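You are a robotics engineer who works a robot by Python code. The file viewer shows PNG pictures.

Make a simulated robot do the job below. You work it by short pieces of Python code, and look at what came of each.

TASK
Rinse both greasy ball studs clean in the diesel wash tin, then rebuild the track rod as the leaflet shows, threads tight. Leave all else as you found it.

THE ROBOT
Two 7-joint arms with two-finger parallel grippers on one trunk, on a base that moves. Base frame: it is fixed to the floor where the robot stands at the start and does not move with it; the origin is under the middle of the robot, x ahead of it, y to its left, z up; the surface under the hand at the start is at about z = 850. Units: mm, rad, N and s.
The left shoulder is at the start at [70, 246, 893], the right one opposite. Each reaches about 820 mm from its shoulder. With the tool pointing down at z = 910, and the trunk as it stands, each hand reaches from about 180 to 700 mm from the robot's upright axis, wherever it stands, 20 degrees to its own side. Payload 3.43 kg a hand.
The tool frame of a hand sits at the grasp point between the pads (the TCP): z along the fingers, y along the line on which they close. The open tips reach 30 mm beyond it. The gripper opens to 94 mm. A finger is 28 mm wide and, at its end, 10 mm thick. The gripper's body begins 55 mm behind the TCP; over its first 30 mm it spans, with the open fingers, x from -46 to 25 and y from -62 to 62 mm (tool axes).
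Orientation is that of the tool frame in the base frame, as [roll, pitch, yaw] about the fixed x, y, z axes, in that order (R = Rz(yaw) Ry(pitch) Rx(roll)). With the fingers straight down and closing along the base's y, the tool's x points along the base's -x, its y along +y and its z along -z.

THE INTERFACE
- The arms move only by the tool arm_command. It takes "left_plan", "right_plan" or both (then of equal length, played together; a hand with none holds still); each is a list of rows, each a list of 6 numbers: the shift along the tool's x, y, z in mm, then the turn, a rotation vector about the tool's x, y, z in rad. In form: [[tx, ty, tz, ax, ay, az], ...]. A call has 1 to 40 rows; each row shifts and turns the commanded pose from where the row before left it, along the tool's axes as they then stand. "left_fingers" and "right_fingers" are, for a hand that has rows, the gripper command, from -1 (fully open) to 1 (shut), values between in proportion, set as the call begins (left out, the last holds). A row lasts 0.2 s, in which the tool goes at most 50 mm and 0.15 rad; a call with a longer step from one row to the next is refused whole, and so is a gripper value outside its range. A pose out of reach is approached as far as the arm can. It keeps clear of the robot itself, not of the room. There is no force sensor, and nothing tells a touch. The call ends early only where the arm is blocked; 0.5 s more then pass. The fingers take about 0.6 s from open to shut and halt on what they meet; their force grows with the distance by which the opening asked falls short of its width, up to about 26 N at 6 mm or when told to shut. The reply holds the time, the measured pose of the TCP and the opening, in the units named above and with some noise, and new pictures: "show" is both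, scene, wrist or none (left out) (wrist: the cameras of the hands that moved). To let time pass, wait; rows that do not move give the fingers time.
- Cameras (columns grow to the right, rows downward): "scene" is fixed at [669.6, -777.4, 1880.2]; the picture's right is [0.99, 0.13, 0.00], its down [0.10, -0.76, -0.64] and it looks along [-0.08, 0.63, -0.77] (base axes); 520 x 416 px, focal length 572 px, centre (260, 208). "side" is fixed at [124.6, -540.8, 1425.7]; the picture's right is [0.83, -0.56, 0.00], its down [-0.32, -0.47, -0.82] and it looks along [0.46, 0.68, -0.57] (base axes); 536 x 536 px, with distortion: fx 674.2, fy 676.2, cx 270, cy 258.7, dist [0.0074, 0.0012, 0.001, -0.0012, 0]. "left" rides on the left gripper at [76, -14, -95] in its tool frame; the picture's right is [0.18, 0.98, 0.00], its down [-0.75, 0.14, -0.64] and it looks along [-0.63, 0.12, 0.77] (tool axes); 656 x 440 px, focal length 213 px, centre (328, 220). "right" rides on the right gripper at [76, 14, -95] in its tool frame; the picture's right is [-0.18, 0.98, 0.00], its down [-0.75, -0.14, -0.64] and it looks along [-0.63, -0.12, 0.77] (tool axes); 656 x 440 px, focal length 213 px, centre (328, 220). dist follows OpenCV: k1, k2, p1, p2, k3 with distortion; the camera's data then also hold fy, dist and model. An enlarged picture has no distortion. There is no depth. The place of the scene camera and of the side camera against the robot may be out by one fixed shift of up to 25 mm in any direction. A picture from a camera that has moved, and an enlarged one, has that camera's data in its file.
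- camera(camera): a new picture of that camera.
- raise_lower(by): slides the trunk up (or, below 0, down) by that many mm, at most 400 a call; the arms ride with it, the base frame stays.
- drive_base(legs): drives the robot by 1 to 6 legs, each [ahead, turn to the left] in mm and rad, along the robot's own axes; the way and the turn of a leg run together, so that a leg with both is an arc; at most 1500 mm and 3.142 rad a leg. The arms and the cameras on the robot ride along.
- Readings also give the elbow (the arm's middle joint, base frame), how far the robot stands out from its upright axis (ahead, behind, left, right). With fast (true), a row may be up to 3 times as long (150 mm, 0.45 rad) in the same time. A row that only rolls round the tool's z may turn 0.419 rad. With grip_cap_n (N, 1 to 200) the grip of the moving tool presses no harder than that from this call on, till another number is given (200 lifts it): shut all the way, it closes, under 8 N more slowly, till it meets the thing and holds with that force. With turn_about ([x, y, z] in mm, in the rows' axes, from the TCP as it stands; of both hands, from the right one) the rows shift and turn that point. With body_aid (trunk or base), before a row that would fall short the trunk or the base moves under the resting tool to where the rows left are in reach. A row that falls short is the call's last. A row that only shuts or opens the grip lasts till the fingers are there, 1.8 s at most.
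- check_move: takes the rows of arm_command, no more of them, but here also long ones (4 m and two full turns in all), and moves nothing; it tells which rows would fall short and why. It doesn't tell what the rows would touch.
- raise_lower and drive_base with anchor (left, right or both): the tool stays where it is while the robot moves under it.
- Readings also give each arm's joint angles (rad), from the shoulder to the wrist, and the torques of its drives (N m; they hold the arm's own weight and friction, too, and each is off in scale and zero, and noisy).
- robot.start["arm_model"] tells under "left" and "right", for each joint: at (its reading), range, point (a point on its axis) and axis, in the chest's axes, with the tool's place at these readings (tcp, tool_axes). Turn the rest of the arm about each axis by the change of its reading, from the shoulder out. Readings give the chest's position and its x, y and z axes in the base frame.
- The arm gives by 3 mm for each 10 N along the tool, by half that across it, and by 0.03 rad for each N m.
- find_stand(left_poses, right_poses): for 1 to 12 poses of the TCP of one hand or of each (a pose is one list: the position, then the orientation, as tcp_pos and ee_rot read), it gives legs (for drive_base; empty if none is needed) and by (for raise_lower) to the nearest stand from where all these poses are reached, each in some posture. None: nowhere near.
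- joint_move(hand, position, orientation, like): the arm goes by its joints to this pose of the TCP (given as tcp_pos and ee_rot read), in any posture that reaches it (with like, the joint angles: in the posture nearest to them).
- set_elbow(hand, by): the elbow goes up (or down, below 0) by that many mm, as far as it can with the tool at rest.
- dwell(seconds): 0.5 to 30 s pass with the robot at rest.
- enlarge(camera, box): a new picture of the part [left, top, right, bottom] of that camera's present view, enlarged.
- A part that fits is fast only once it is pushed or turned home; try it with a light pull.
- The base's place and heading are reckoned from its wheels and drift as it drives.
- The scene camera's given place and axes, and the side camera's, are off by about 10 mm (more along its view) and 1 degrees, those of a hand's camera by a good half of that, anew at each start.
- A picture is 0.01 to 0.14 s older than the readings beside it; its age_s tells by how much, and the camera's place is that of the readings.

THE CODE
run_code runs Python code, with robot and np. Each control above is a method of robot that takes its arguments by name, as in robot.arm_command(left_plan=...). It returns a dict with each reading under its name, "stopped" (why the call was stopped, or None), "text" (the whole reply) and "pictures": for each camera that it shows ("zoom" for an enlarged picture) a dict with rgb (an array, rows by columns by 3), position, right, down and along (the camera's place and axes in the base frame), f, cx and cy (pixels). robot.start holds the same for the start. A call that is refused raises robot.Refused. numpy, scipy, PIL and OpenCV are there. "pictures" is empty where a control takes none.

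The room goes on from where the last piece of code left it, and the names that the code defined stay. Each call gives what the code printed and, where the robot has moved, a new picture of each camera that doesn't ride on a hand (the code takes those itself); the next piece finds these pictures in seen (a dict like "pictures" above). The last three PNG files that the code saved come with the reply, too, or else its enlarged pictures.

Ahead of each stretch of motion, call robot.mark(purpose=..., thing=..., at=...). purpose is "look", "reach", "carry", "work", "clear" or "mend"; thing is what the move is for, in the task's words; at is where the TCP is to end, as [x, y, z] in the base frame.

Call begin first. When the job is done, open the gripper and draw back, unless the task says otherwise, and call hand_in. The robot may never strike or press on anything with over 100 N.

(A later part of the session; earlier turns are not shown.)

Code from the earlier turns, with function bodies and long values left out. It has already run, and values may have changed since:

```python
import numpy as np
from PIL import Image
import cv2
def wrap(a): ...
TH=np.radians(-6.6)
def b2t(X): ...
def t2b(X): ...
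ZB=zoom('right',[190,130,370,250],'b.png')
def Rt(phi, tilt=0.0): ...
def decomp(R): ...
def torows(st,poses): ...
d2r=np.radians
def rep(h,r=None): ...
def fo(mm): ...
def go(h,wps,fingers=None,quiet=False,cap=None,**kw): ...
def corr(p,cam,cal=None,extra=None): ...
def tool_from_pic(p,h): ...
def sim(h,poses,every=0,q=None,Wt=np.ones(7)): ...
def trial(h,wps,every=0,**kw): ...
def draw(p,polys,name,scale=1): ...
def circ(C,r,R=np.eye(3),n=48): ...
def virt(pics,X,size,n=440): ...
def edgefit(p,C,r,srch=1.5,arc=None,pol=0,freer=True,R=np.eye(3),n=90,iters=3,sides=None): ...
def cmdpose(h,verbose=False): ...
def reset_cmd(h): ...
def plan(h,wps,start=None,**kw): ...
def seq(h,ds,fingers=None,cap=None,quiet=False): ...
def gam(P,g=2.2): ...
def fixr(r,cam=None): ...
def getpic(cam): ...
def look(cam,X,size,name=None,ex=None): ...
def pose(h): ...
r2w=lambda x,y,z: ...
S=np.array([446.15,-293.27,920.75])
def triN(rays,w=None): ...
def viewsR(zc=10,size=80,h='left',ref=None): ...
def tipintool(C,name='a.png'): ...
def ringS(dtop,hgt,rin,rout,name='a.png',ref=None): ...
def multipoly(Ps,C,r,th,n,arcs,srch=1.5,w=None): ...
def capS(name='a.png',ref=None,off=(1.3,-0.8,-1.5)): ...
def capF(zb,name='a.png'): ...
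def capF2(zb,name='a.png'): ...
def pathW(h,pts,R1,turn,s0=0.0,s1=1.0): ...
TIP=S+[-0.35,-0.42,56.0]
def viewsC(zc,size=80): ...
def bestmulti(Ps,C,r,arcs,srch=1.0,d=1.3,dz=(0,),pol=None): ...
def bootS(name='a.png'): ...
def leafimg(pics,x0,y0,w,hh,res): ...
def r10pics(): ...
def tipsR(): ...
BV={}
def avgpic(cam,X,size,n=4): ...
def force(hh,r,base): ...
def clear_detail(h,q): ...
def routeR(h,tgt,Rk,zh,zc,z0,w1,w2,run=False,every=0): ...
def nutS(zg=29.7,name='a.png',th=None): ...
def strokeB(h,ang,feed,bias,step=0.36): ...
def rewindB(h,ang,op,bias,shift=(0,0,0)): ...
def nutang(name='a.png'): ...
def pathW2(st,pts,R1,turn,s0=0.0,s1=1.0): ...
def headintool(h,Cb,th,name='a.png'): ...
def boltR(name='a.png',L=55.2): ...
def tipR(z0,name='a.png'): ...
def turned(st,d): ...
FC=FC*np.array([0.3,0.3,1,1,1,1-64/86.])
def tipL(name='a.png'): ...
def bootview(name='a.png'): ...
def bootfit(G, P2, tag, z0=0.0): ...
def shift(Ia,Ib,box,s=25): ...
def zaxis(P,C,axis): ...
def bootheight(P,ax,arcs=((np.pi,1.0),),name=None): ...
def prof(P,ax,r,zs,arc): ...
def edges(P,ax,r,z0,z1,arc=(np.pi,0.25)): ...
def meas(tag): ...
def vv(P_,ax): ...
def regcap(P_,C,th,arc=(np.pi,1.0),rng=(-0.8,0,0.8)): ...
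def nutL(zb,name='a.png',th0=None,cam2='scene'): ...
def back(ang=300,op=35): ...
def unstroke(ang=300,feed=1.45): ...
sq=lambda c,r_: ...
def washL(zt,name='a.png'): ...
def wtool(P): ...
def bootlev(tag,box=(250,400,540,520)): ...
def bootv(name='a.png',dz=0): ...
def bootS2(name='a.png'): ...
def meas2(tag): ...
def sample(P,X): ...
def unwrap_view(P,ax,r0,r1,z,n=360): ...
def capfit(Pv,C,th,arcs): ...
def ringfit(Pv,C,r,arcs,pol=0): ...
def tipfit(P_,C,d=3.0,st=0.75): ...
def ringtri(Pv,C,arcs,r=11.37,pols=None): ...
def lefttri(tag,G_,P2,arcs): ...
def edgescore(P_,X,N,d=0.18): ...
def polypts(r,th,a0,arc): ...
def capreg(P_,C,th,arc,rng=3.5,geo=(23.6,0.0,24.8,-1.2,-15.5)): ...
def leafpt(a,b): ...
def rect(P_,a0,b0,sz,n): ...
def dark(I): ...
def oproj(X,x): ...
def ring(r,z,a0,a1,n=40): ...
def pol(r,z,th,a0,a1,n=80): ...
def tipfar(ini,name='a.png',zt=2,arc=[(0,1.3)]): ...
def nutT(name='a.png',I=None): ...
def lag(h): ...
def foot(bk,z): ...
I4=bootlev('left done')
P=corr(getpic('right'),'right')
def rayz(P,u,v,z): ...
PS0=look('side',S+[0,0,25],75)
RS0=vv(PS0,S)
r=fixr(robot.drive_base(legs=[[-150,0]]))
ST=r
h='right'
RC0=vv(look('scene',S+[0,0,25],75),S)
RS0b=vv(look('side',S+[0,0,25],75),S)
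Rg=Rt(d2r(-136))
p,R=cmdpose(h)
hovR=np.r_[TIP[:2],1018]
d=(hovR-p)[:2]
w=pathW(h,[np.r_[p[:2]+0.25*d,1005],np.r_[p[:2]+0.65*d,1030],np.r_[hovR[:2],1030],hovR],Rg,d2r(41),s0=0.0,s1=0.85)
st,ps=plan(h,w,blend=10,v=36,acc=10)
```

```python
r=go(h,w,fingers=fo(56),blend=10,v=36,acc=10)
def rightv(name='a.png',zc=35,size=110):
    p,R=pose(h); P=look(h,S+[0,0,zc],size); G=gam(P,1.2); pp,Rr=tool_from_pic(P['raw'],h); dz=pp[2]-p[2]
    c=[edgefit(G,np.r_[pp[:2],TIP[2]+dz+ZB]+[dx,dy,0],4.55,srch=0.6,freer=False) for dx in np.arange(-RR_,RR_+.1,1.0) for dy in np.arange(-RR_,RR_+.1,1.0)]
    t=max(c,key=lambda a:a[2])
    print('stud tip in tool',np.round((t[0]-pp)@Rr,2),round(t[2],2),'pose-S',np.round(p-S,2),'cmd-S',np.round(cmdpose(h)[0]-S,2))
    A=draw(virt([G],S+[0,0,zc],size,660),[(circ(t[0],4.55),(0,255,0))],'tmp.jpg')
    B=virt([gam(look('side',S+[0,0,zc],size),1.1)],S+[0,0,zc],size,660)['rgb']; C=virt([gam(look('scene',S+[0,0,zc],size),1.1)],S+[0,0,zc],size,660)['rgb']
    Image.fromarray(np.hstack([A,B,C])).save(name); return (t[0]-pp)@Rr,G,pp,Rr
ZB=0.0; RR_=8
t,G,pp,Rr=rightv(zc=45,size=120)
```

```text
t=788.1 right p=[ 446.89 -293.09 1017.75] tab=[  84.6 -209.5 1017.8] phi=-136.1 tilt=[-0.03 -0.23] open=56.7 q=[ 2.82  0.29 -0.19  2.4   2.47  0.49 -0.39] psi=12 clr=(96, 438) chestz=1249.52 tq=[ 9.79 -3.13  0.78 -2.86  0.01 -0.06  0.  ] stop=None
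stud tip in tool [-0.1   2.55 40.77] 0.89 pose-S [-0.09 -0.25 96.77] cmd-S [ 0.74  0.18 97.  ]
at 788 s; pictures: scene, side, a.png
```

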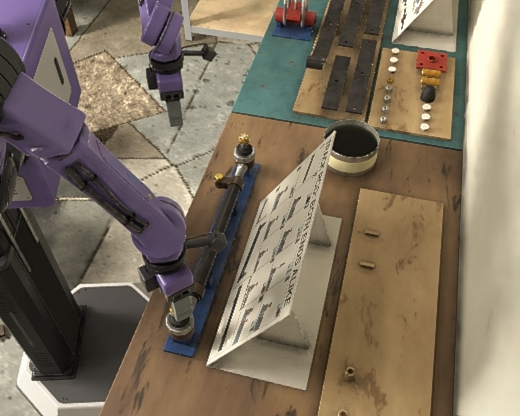

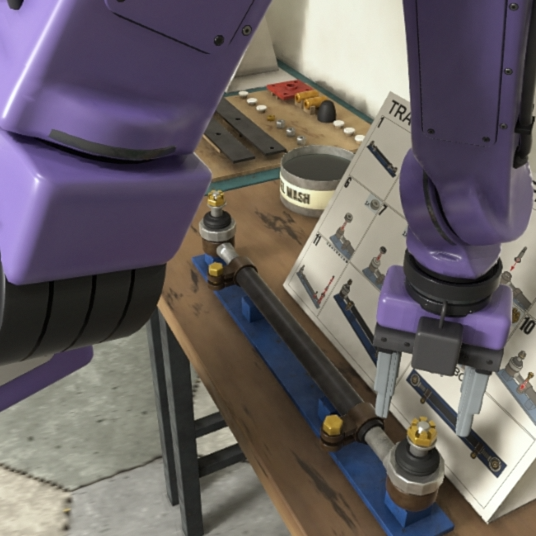

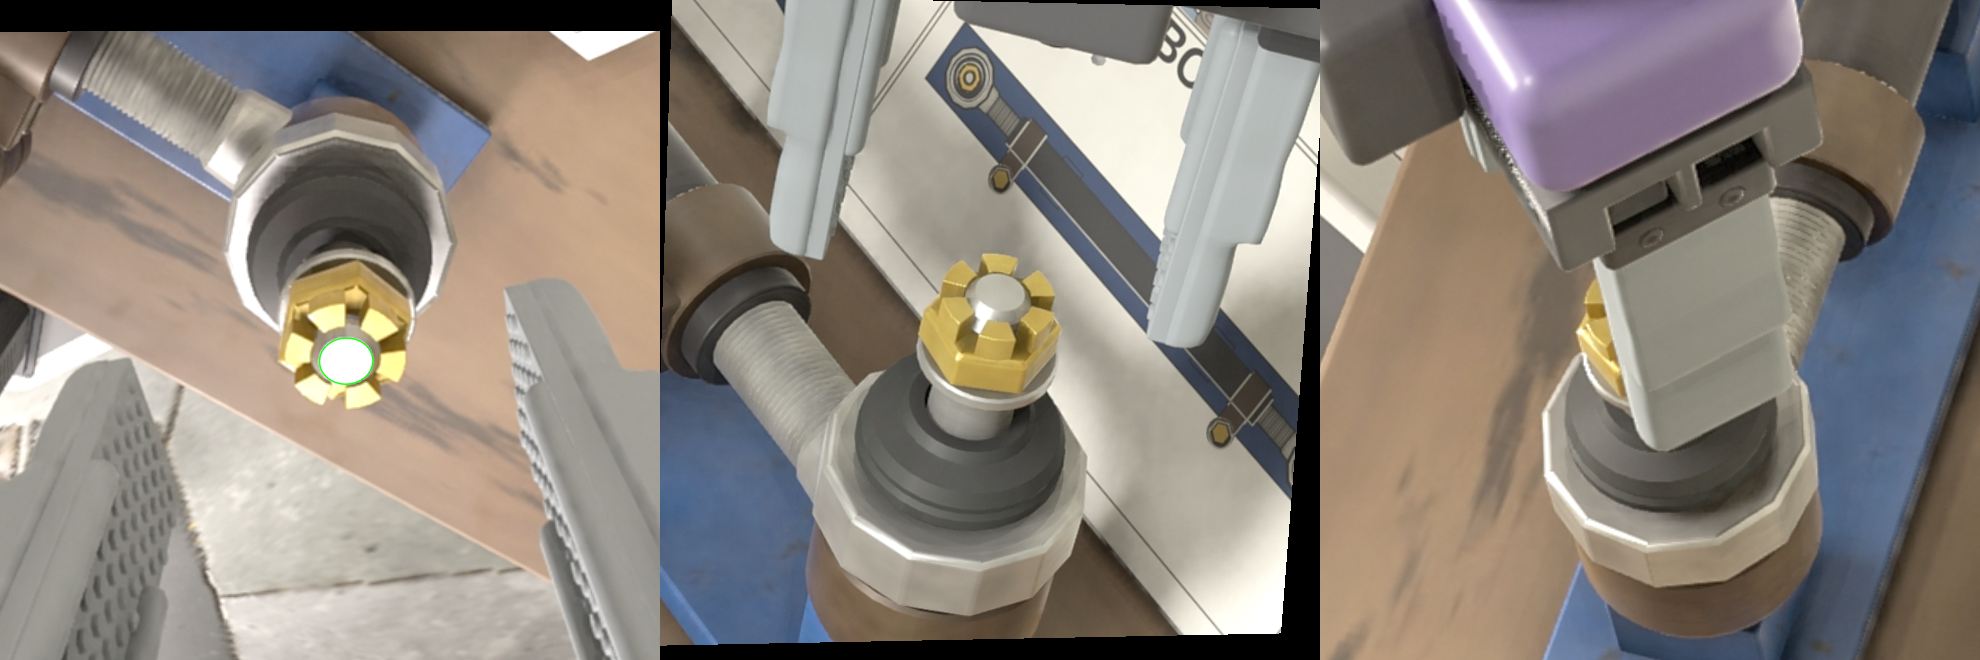

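```python
def fingdraw(name='a.png',zc=60,size=90,dp=np.zeros(3)):
    p,R=pose(h); p=p+dp; o=ST[h+'_opening']/2; L=[]
    for s in (1,-1):
        cs=np.array([[-14,s*o,10],[-14,s*o,30],[14,s*o,30],[14,s*o,10]]); X=np.vstack([np.linspace(a,b,12) for a,b in zip(cs,cs[1:])]); L.append(X)
    ims=[]
    for cam in (h,'side','scene'):
        P=look(cam,S+[0,0,zc],size)
        if cam==h: pp,Rr=tool_from_pic(P['raw'],h); LL=[(pp+X@Rr.T,(255,0,0)) for X in L]
        else: LL=[(p+X@R.T,(255,0,0)) for X in L]+[(circ(TIP,4.55),(0,255,0))]
        ims.append(draw(virt([gam(P,1.1)],S+[0,0,zc],size,660),LL,'tmp.jpg'))
    Image.fromarray(np.hstack(ims)).save(name)
fingdraw()
```

```text
at 788 s; pictures: a.png
```

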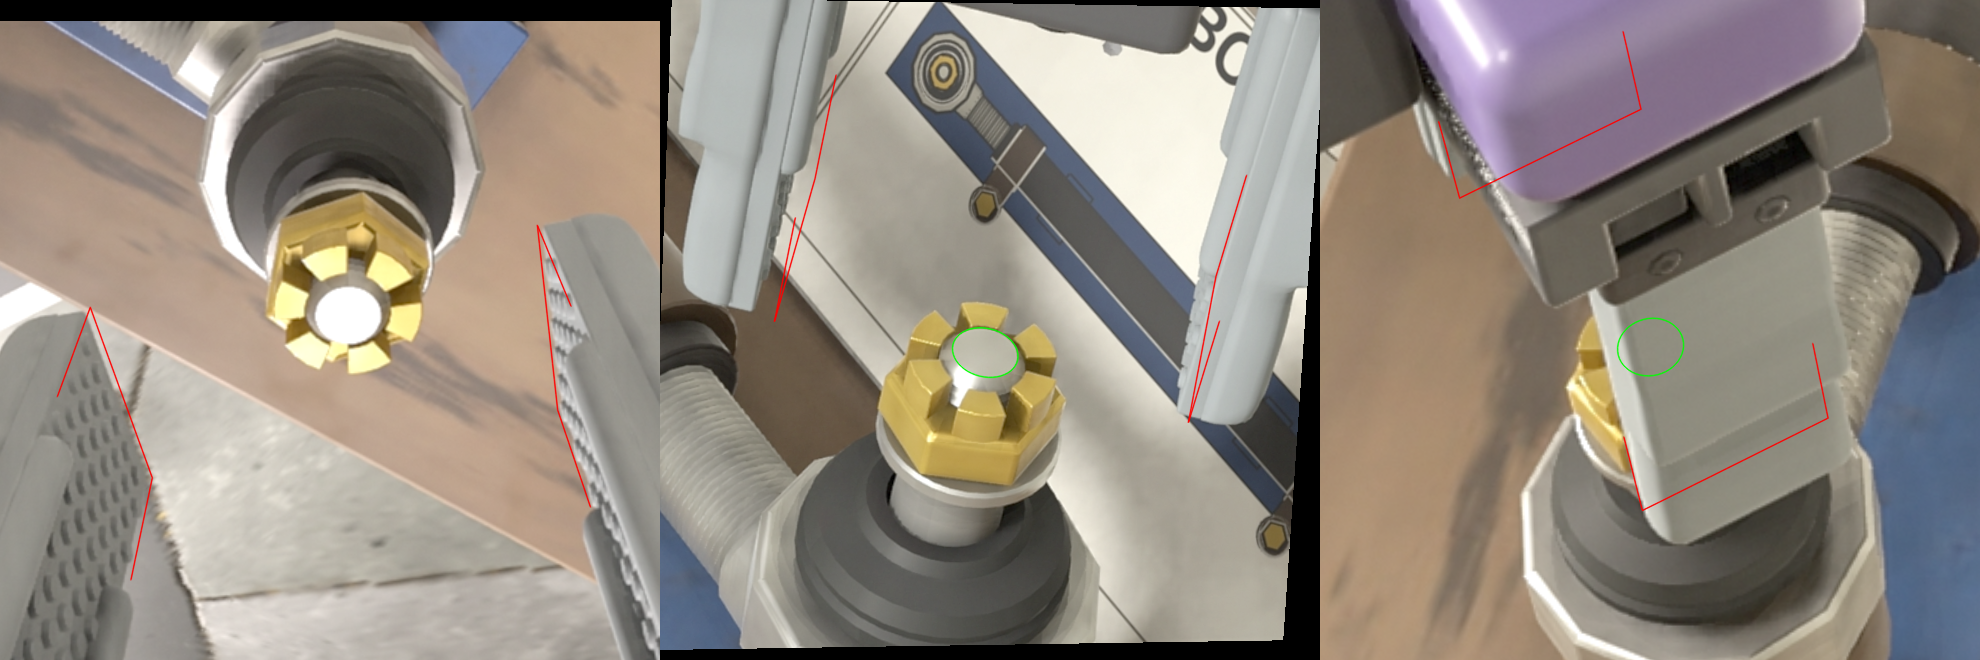

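```python
p,R=pose(h); SR=np.r_[(p+R@[-0.1,2.35,0])[:2]+[0.35,0.42],S[2]]; print(SR-S)
r=go(h,[(SR+[0,0,80],Rg),(SR+[0,0,42.5],Rg)],blend=5,v=18,acc=7)
RR_=3; t,G,pp,Rr=rightv('b.png',zc=25,size=90); fingdraw(zc=25,size=90)
```

```text
[ 1.6  -1.76  0.  ]
t=789.7 right p=[ 447.97 -295.61  962.65] tab=[  85.9 -211.9  962.6] phi=-135.7 tilt=[0.04 0.23] open=56.7 q=[ 2.6   0.3  -0.18  2.35  2.4   0.29 -0.23] psi=9 clr=(66, 436) chestz=1249.02 tq=[11.25 -3.81  0.8  -1.74  0.01 -0.09 -0.05] stop=None
stud tip in tool [  1.11  -0.78 -14.42] 0.82 pose-S [ 1.8  -2.72 41.58] cmd-S [ 1.76 -2.02 42.2 ]
at 790 s; pictures: scene, side, b.png, a.png
```

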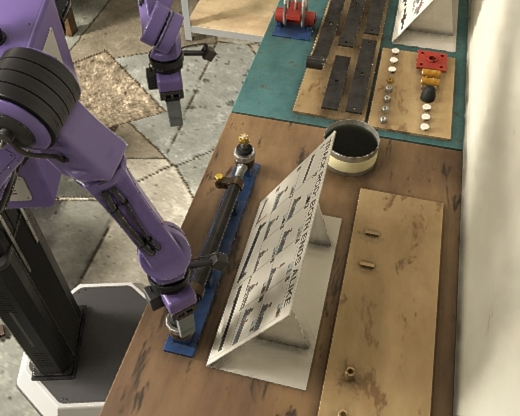

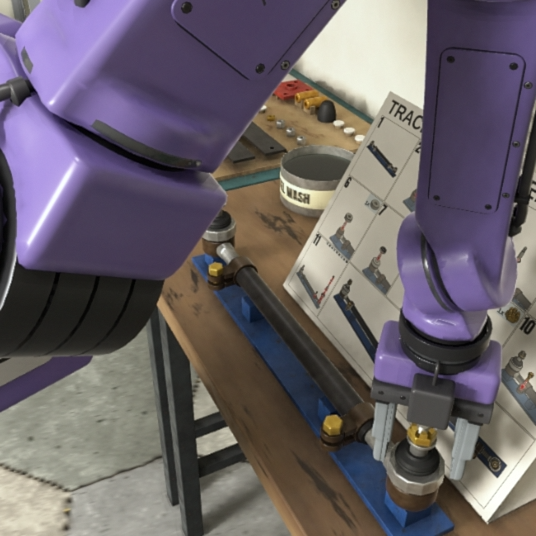

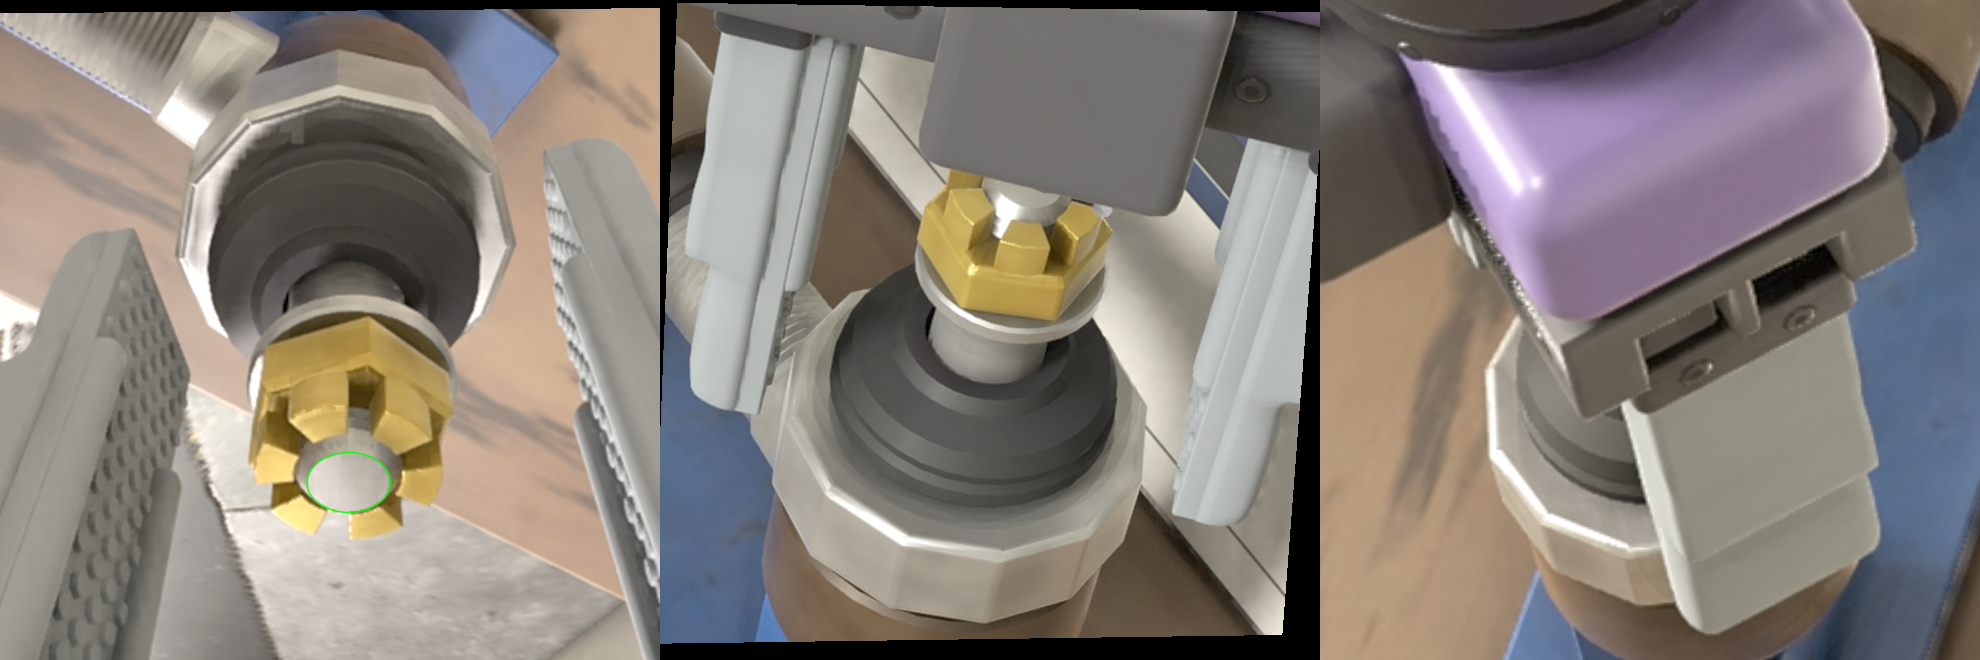

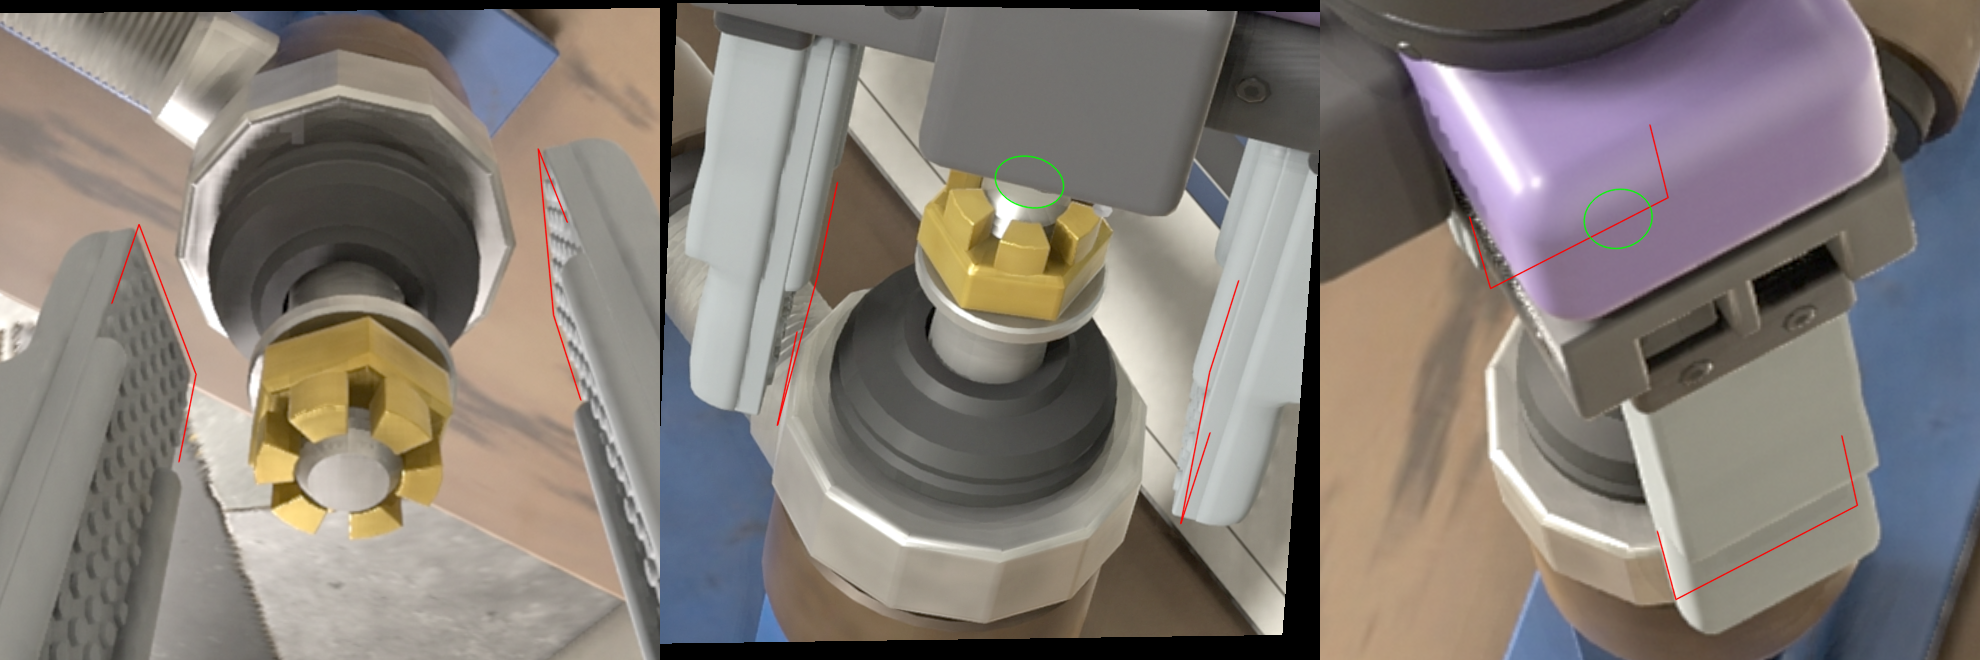

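```python
baseR=np.array(ST[h+'_joint torques'])
PSd=look('side',S+[0,0,25],75); dv=(S+[0,0,18]-PSd['position']); cosel=np.linalg.norm(dv[:2])/np.linalg.norm(dv); print(cosel)
def rlev(tag,s=30,name='a.png',box=(290,470,500,640)):
    I=vv(look('side',S+[0,0,25],75),S); a=shift(RS0b,I,box,s); c=shift(RS0b,I,(260,690,480,770),10)
    p=np.array(ST[h+'_tcp_pos'])
    print(tag,'boot sideways %.2f  up %.2f (q %.2f)'%(a[0]/11.43,-a[1]/11.43/cosel,a[2]),'cap',c,'| read',np.round(p-SR,2),'cmd',np.round(cmdpose(h)[0]-SR,2),'open',ST[h+'_opening'],'F',force(h,ST,baseR)[0])
    Image.fromarray(np.hstack([RS0b,I])).save(name); return I
rlev('open')
r=seq(h,[[0,0,0]],fingers=1,quiet=True)
I=rlev('gripped')
```

```text
0.6568525660754091
open boot sideways -0.00  up 0.00 (q 0.99) cap (np.float64(0.6), np.float64(-0.1), 0.99) | read [ 0.22 -0.58 41.9 ] cmd [ 0.16 -0.26 42.2 ] open 56.7 F [0. 0. 0.]
gripped boot sideways 0.52  up 0.12 (q 0.99) cap (np.float64(0.6), np.float64(-0.1), 0.99) | read [-0.18 -0.17 41.9 ] cmd [ 0.05 -0.22 42.1 ] open 38.3 F [ 0.6  0.1 -0.3]
at 791 s; pictures: scene, side, a.png
```

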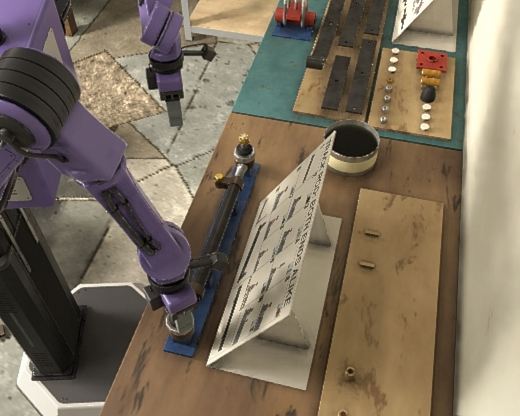

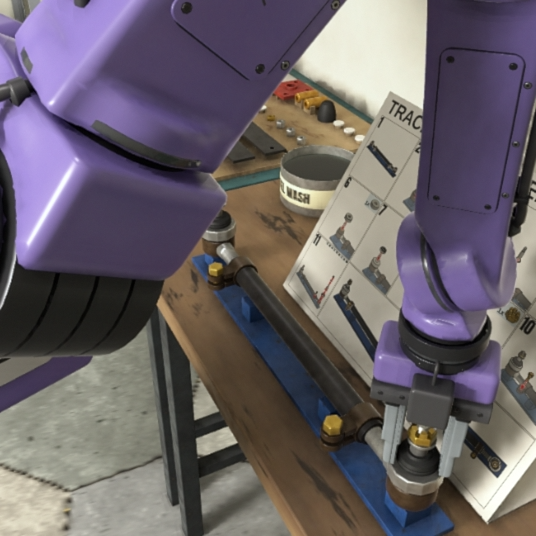

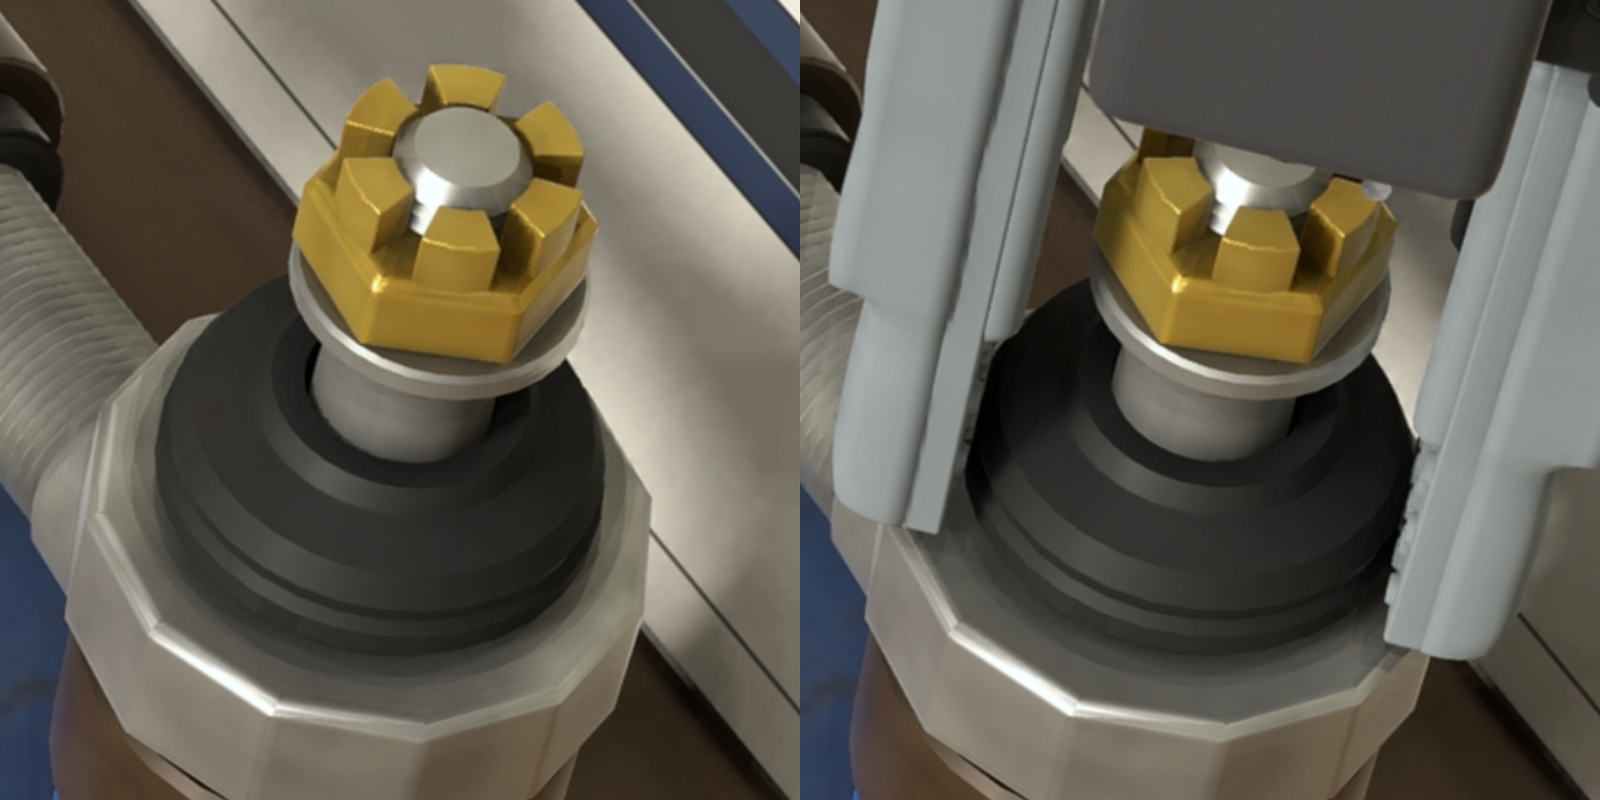

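```python
r=seq(h,[[0,0,2.5],[0,0,4.5],[0,0,4.5],[0,0,2.3]],quiet=True)
I=vv(look('side',S+[0,0,25],75),S)
x0,y0,x1,y1=(290,500,500,640); f=lambda I:(lambda g:cv2.GaussianBlur(g,(0,0),1.5)-cv2.GaussianBlur(g,(0,0),10))(np.log(I.astype(np.float32).mean(2)+10))
Cc=cv2.matchTemplate(f(I)[300:700,240:580],f(RS0b)[y0:y1,x0:x1],cv2.TM_CCOEFF_NORMED); j,i=np.unravel_index(Cc.argmax(),Cc.shape); print('shift px',240+i-x0,300+j-y0,Cc.max(),'up',-(300+j-y0)/11.43/cosel)
print(np.round(np.array(ST[h+'_tcp_pos'])-SR,2),np.round(cmdpose(h)[0]-SR,2),ST[h+'_opening'],force(h,ST,baseR)[0])
Image.fromarray(np.hstack([RS0b,I])).save('a.png')
```

```text
shift px 31 -95 0.8906049 up 12.65346517107523
[-0.57  0.93 56.4 ] [-0.11  0.07 56.02] 38.3 [ 0.6 -0.3 -0.5]
at 792 s; pictures: scene, side, a.png
```

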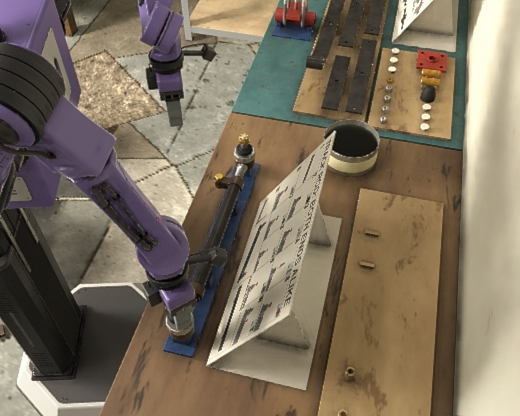

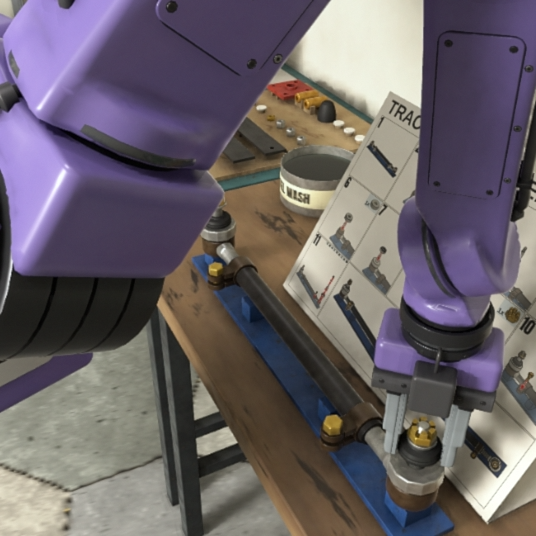

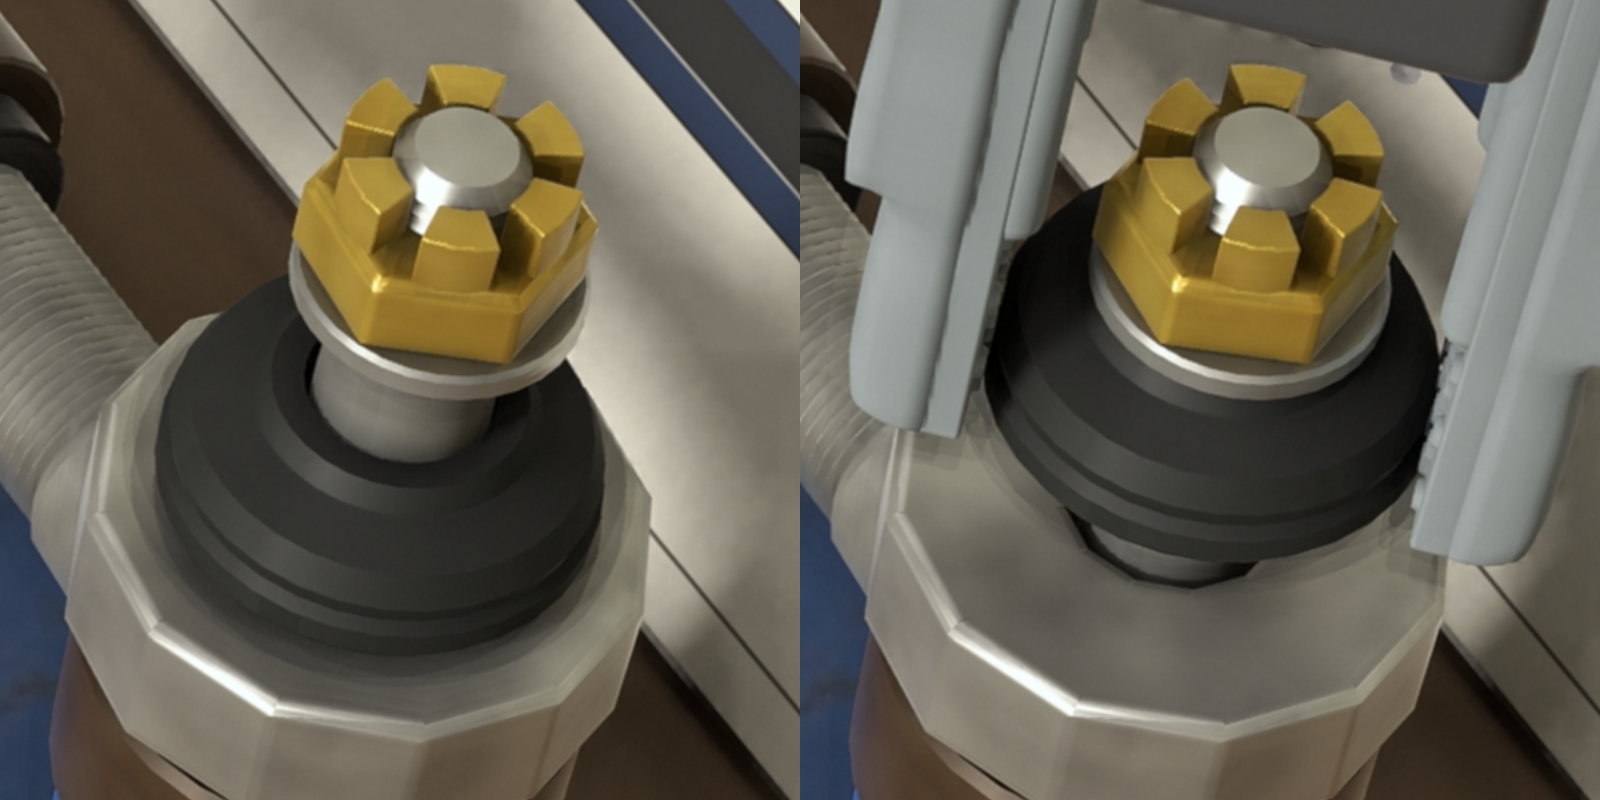

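```python
p,R=cmdpose(h); s=R@[0,-0.2,0]
r=seq(h,[s+[0,0,-3],[0,0,-5],[0,0,-4.5],[0,0,-3.5],[0,0,-2.7],[0,0,-2.0]],quiet=True)
I=rlev('pressed')
```

```text
pressed boot sideways -0.06  up -1.03 (q 0.98) cap (np.float64(0.5), np.float64(-0.1), 0.99) | read [-1.37  0.84 41.2 ] cmd [-0.45  0.35 36.5 ] open 38.3 F [ -0.    2.7 -15.9]
at 793 s; pictures: scene, side, a.png
```

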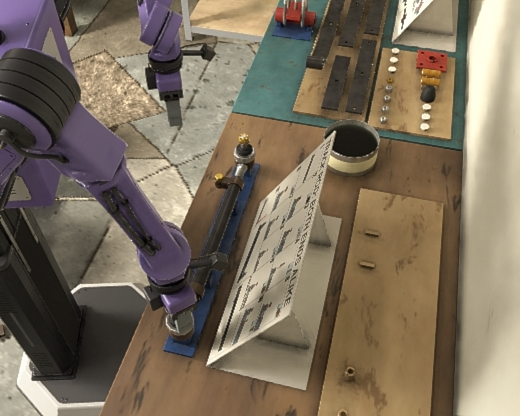

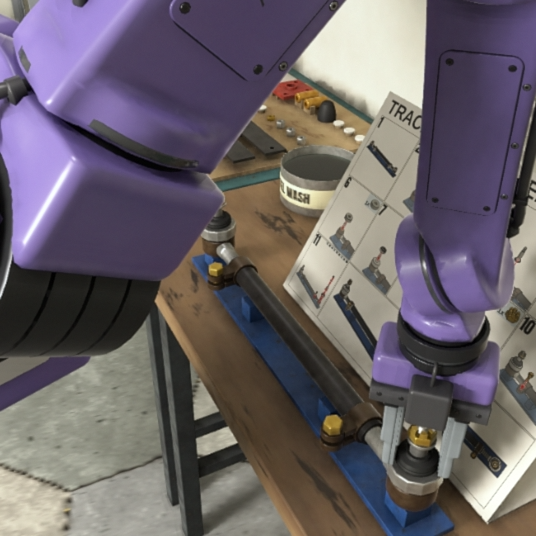

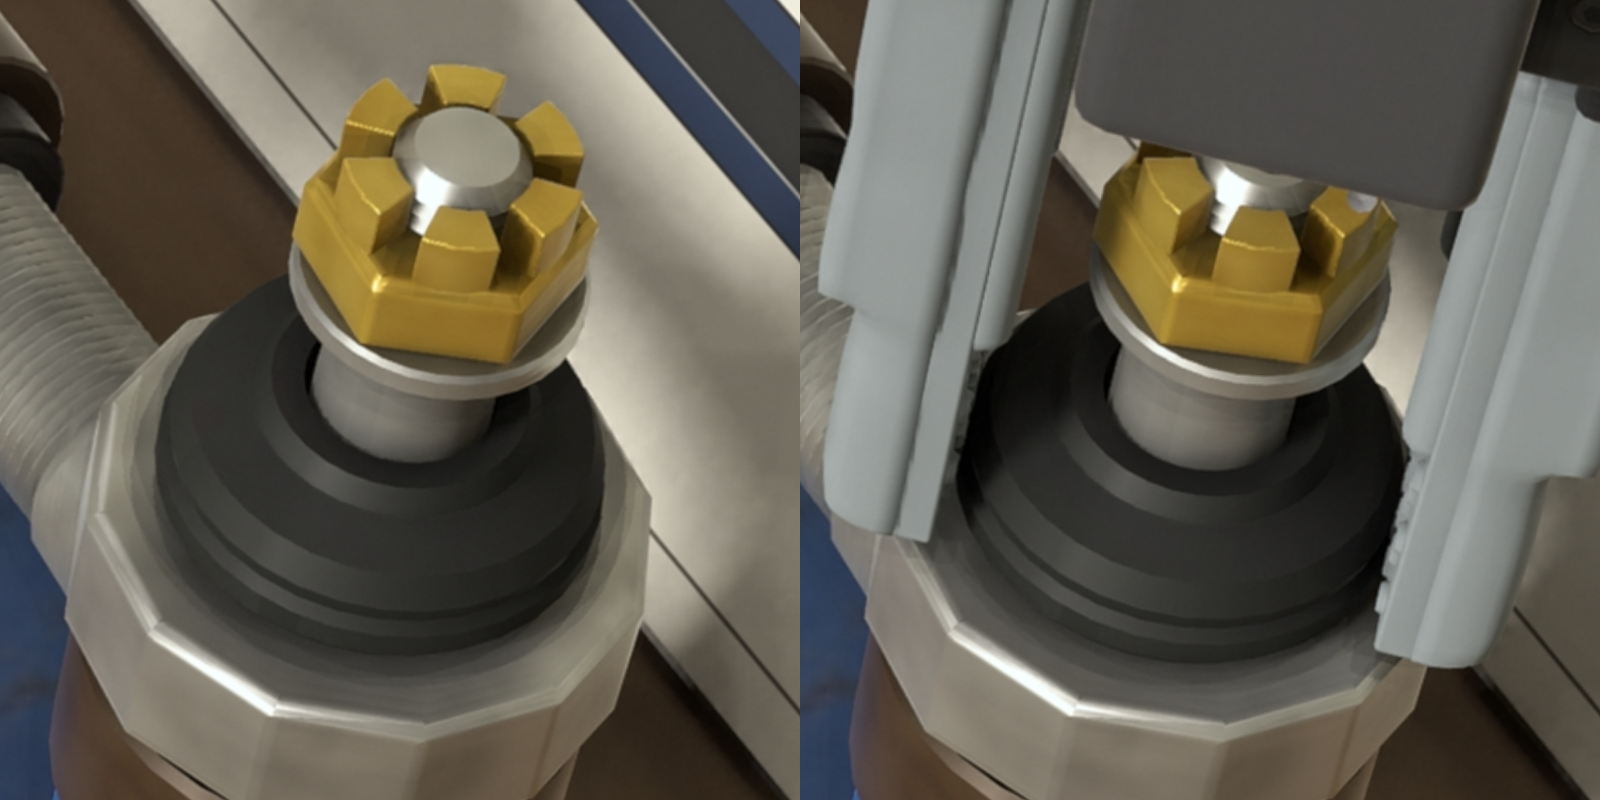

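```python
r=seq(h,[[0,0,3.0],[0,0,2.3],[0,0,1.3]],quiet=True)
I=rlev('pull')
```

```text
pull boot sideways -0.00  up -1.05 (q 0.99) cap (np.float64(0.5), np.float64(-0.1), 0.99) | read [-1.17  0.74 41.2 ] cmd [-0.57  0.42 42.78] open 38.3 F [ 0.1 -1.4  3.7]
at 794 s; pictures: scene, side, a.png
```

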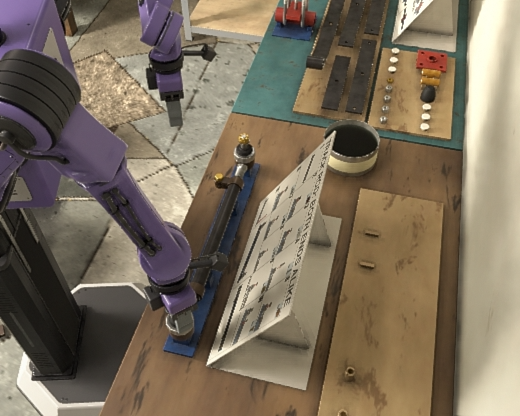

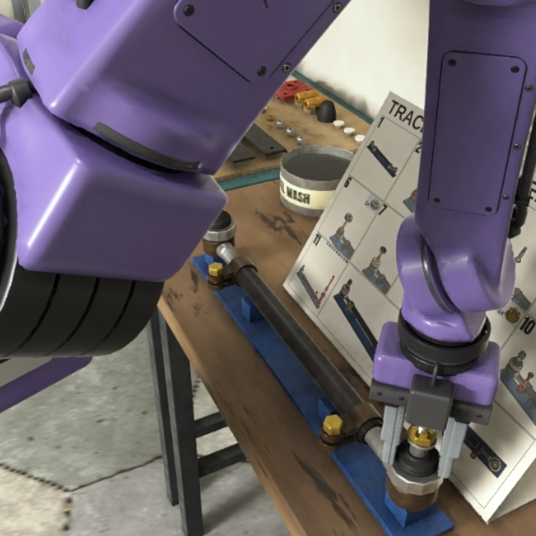

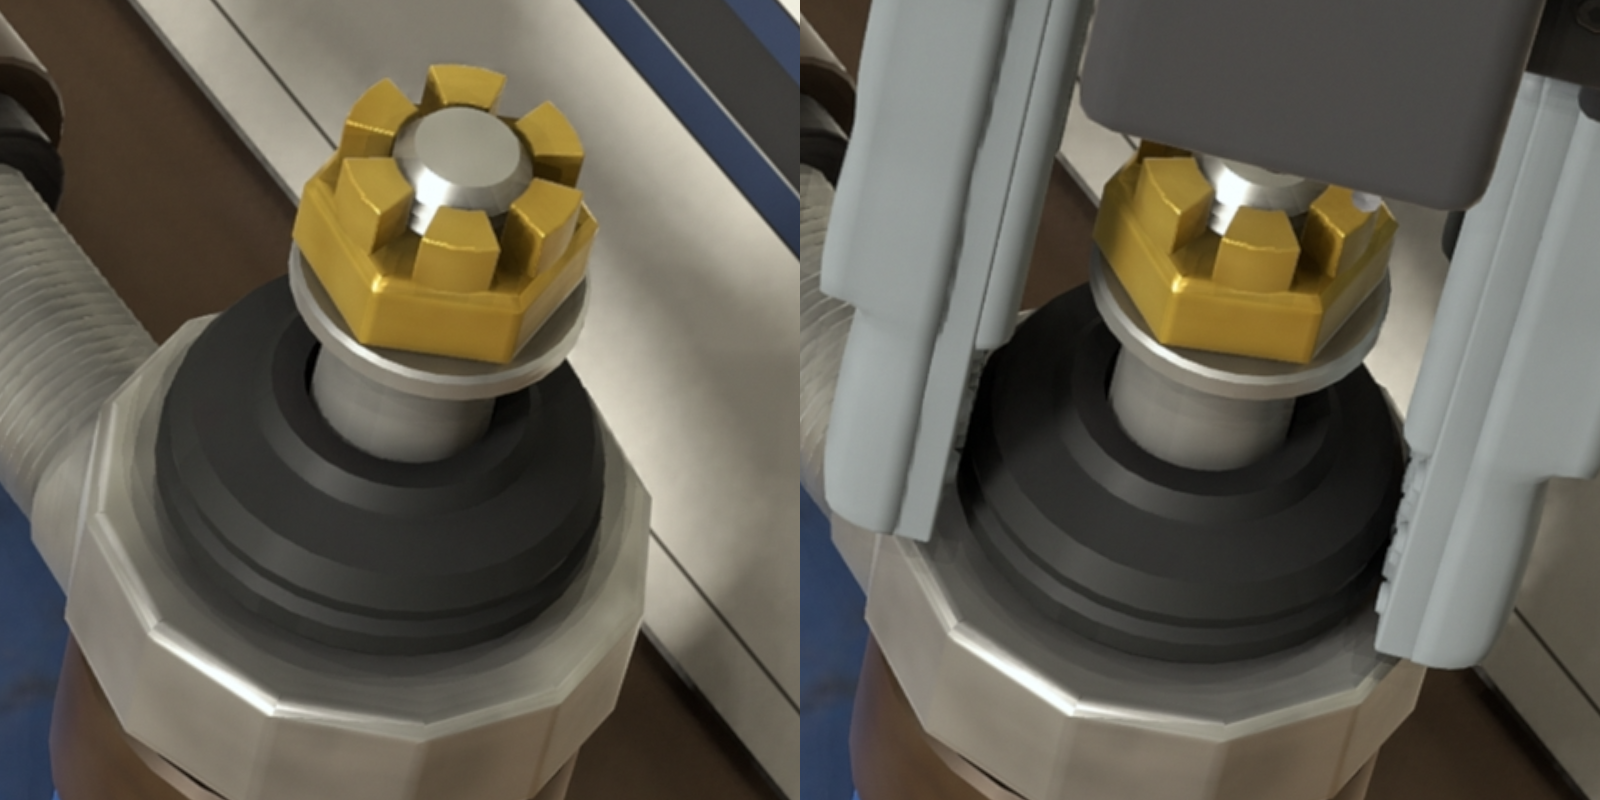

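```python
robot.mark(purpose='clear',thing='boot, right end',at=[float(x) for x in t2b([20,-330,1050])])
r=seq(h,[[0,0,-1.6]],quiet=True); rlev('neutral')
r=seq(h,[[0,0,0]],fingers=fo(60),quiet=True); I=rlev('open')
p,R=cmdpose(h); E=t2b([10,-340,1050])
w=[(np.r_[p[:2],1022],Rg),(np.r_[p[:2]*0.8+E[:2]*0.2,1040],Rg),(E,Rg)]
st,ps=plan(h,w,blend=8,v=34,acc=10)
for pp_,RR in ps: print(np.round(pp_-TIP,1))
trial(h,w,blend=8,v=34,acc=10)
```

```text
neutral boot sideways -0.01  up -1.07 (q 0.99) cap (np.float64(0.5), np.float64(-0.1), 0.99) | read [-1.27  0.74 41.2 ] cmd [-0.67  0.47 41.19] open 38.3 F [ 0.6 -0.1 -2. ]
open boot sideways -0.00  up -1.07 (q 0.99) cap (np.float64(0.5), np.float64(-0.1), 0.99) | read [-1.07  0.63 41.1 ] cmd [-0.72  0.49 41.17] open 60.1 F [0.  0.2 0.1]
[ 1.2 -0.9 -8.6]
[ 1.2 -0.9  6.5]
[ 1.2 -0.9 30.6]
[ -8.  -13.2  54.5]
[-24.8 -35.8  64.3]
[-42.9 -60.   66.9]
[-60.9 -84.2  69.5]
[ -75.2 -103.4   71.5]
[ -84.3 -115.5   72.7]
[ -88.  -120.5   73.2]
  sim 4 [  63. -249. 1041.] psi 7 [ 2.95  0.2  -0.36  2.47  2.72  0.5  -0.75] (123, 456) err 3.5
  sim 5 [  48. -275. 1044.] psi 4 [ 2.95  0.18 -0.47  2.48  2.82  0.5  -0.94] (136, 464) err 10.4
  sim 6 [  33. -301. 1046.] psi 3 [ 2.95  0.2  -0.57  2.48  2.82  0.49 -1.04] (151, 473) err 18.0
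  sim 7 [  21. -322. 1048.] psi 2 [ 2.95  0.21 -0.65  2.48  2.82  0.49 -1.11] (157, 481) err 22.7
  sim 8 [  13. -335. 1049.] psi 2 [ 2.95  0.21 -0.7   2.48  2.82  0.48 -1.16] (162, 488) err 25.0
  sim 9 [  10. -340. 1050.] psi 1 [ 2.95  0.21 -0.73  2.48  2.82  0.48 -1.18] (164, 491) err 25.8
  worst clear [70, 437] limit margin 0.02
  10 rows; right hand would fall short: row 7, 8, 10 (row 7: joint 4 at its end (1 is at the shoulder); short by 21.0 mm and 0.0 rad; the last pose is in reach with the trunk moved by -100.0 mm; with body_aid the robot looks for a place from which the rows are in reach)
at 795 s; pictures: scene, side, a.png
```

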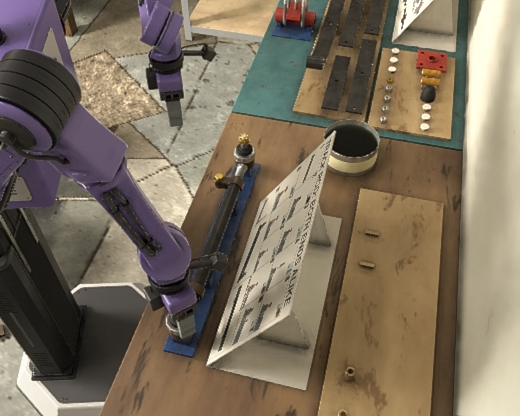

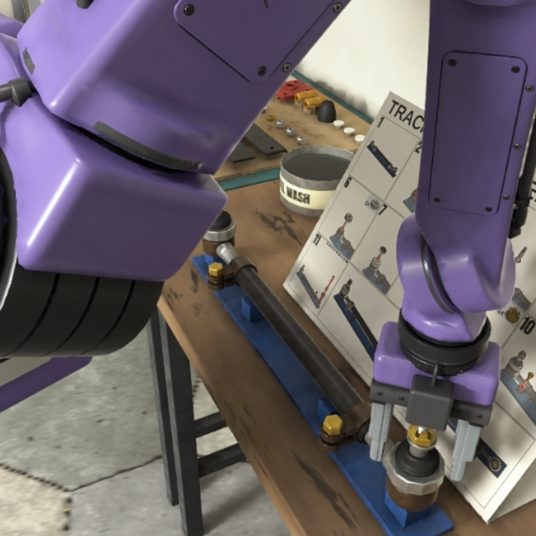

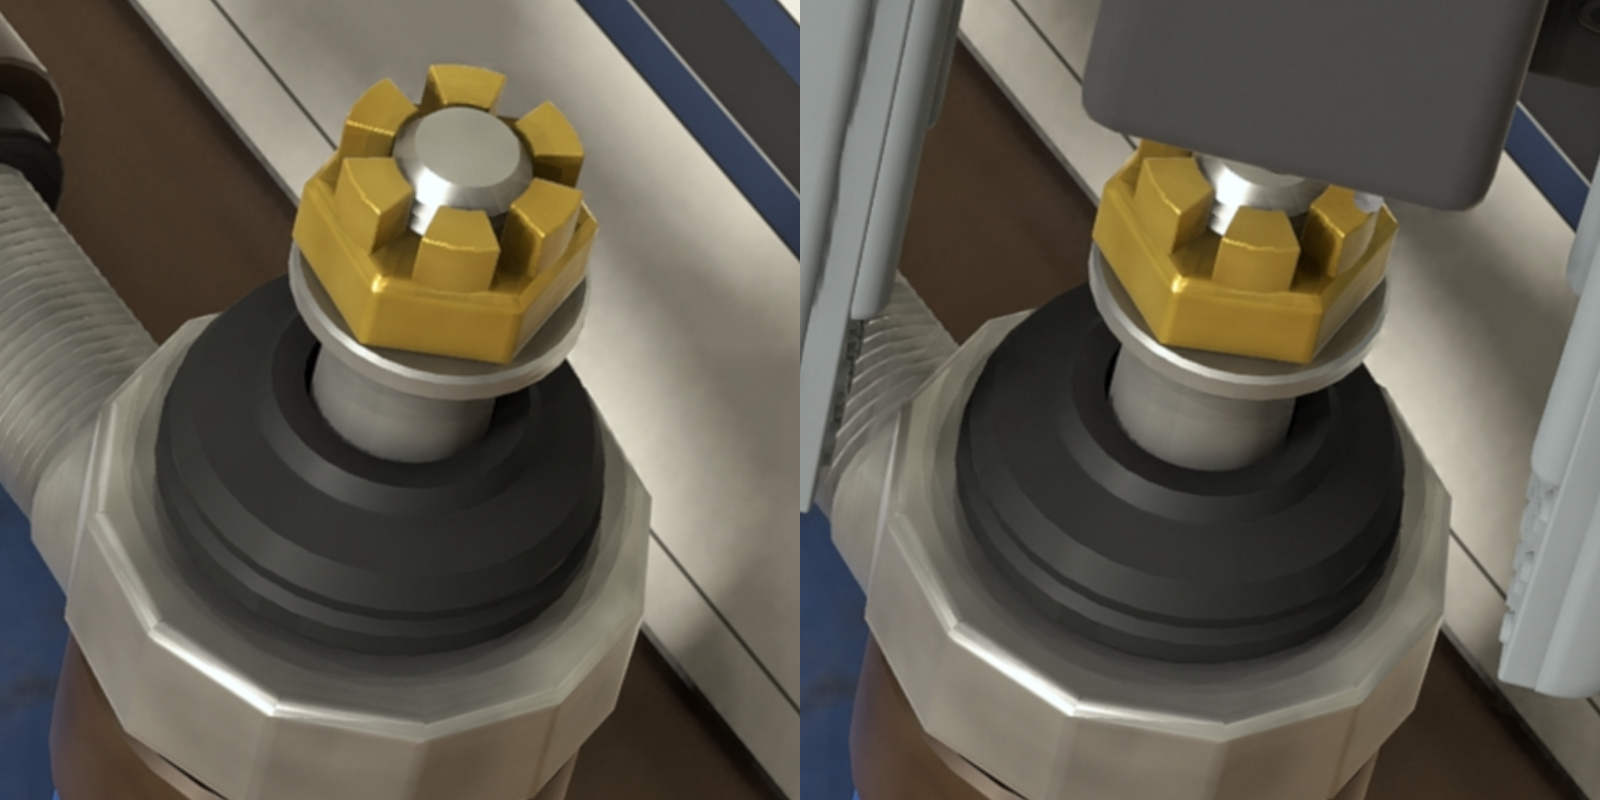

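```python
E=t2b([50,-385,1015])
w=[(np.r_[p[:2],1020],Rg),(np.r_[p[:2]*0.8+E[:2]*0.2,1032],Rg),(E,Rg)]
st,ps=plan(h,w,blend=8,v=34,acc=10)
for pp_,RR in ps: print(np.round(pp_-TIP,1))
sim(h,ps); txt=robot.check_move(right_plan=torows(st,ps))['text']; print(txt)
if txt.startswith('every row'):
    robot.mark(purpose='clear',thing='boot, right end',at=[float(x) for x in E])
    r=go(h,w,blend=8,v=34,acc=10); I=rlev('away')
```

```text
[ 1.2 -0.9 -7.9]
[ 1.2 -0.9  8.9]
[ 1.  -1.6 35.5]
[ -7.3 -27.2  52.3]
[-17.5 -58.8  52.2]
[-27.8 -90.5  48.2]
[ -38.  -122.2   44.2]
[ -46.2 -147.4   41.1]
[ -51.3 -163.2   39.1]
[ -53.4 -169.8   38.2]
  sim 9 [  50. -385. 1015.] psi 6 [ 2.95  0.38 -0.83  2.34  2.75  0.46 -1.25] (155, 471) err 0.0
  worst clear [70, 437] limit margin 0.02
every row is in reach
t=797.3 right p=[ 393.1  -465.16 1015.76] tab=[  50.9 -386.6 1015.8] phi=-136.3 tilt=[-0.09  0.11] open=60.1 q=[ 2.96  0.4  -0.83  2.33  2.69  0.48 -1.2 ] psi=8 clr=(154, 469) chestz=1250.62 tq=[ 6.37 -8.84  1.04 -3.54  0.    0.   -0.01] stop=None
away boot sideways -0.01  up -1.07 (q 0.99) cap (np.float64(0.3), np.float64(-0.1), 1.0) | read [ -54.65 -170.13   95.01] cmd [ -55.37 -168.61   94.29] open 60.1 F [-1.  -2.   6.8]
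at 797 s; pictures: scene, side, a.png
```

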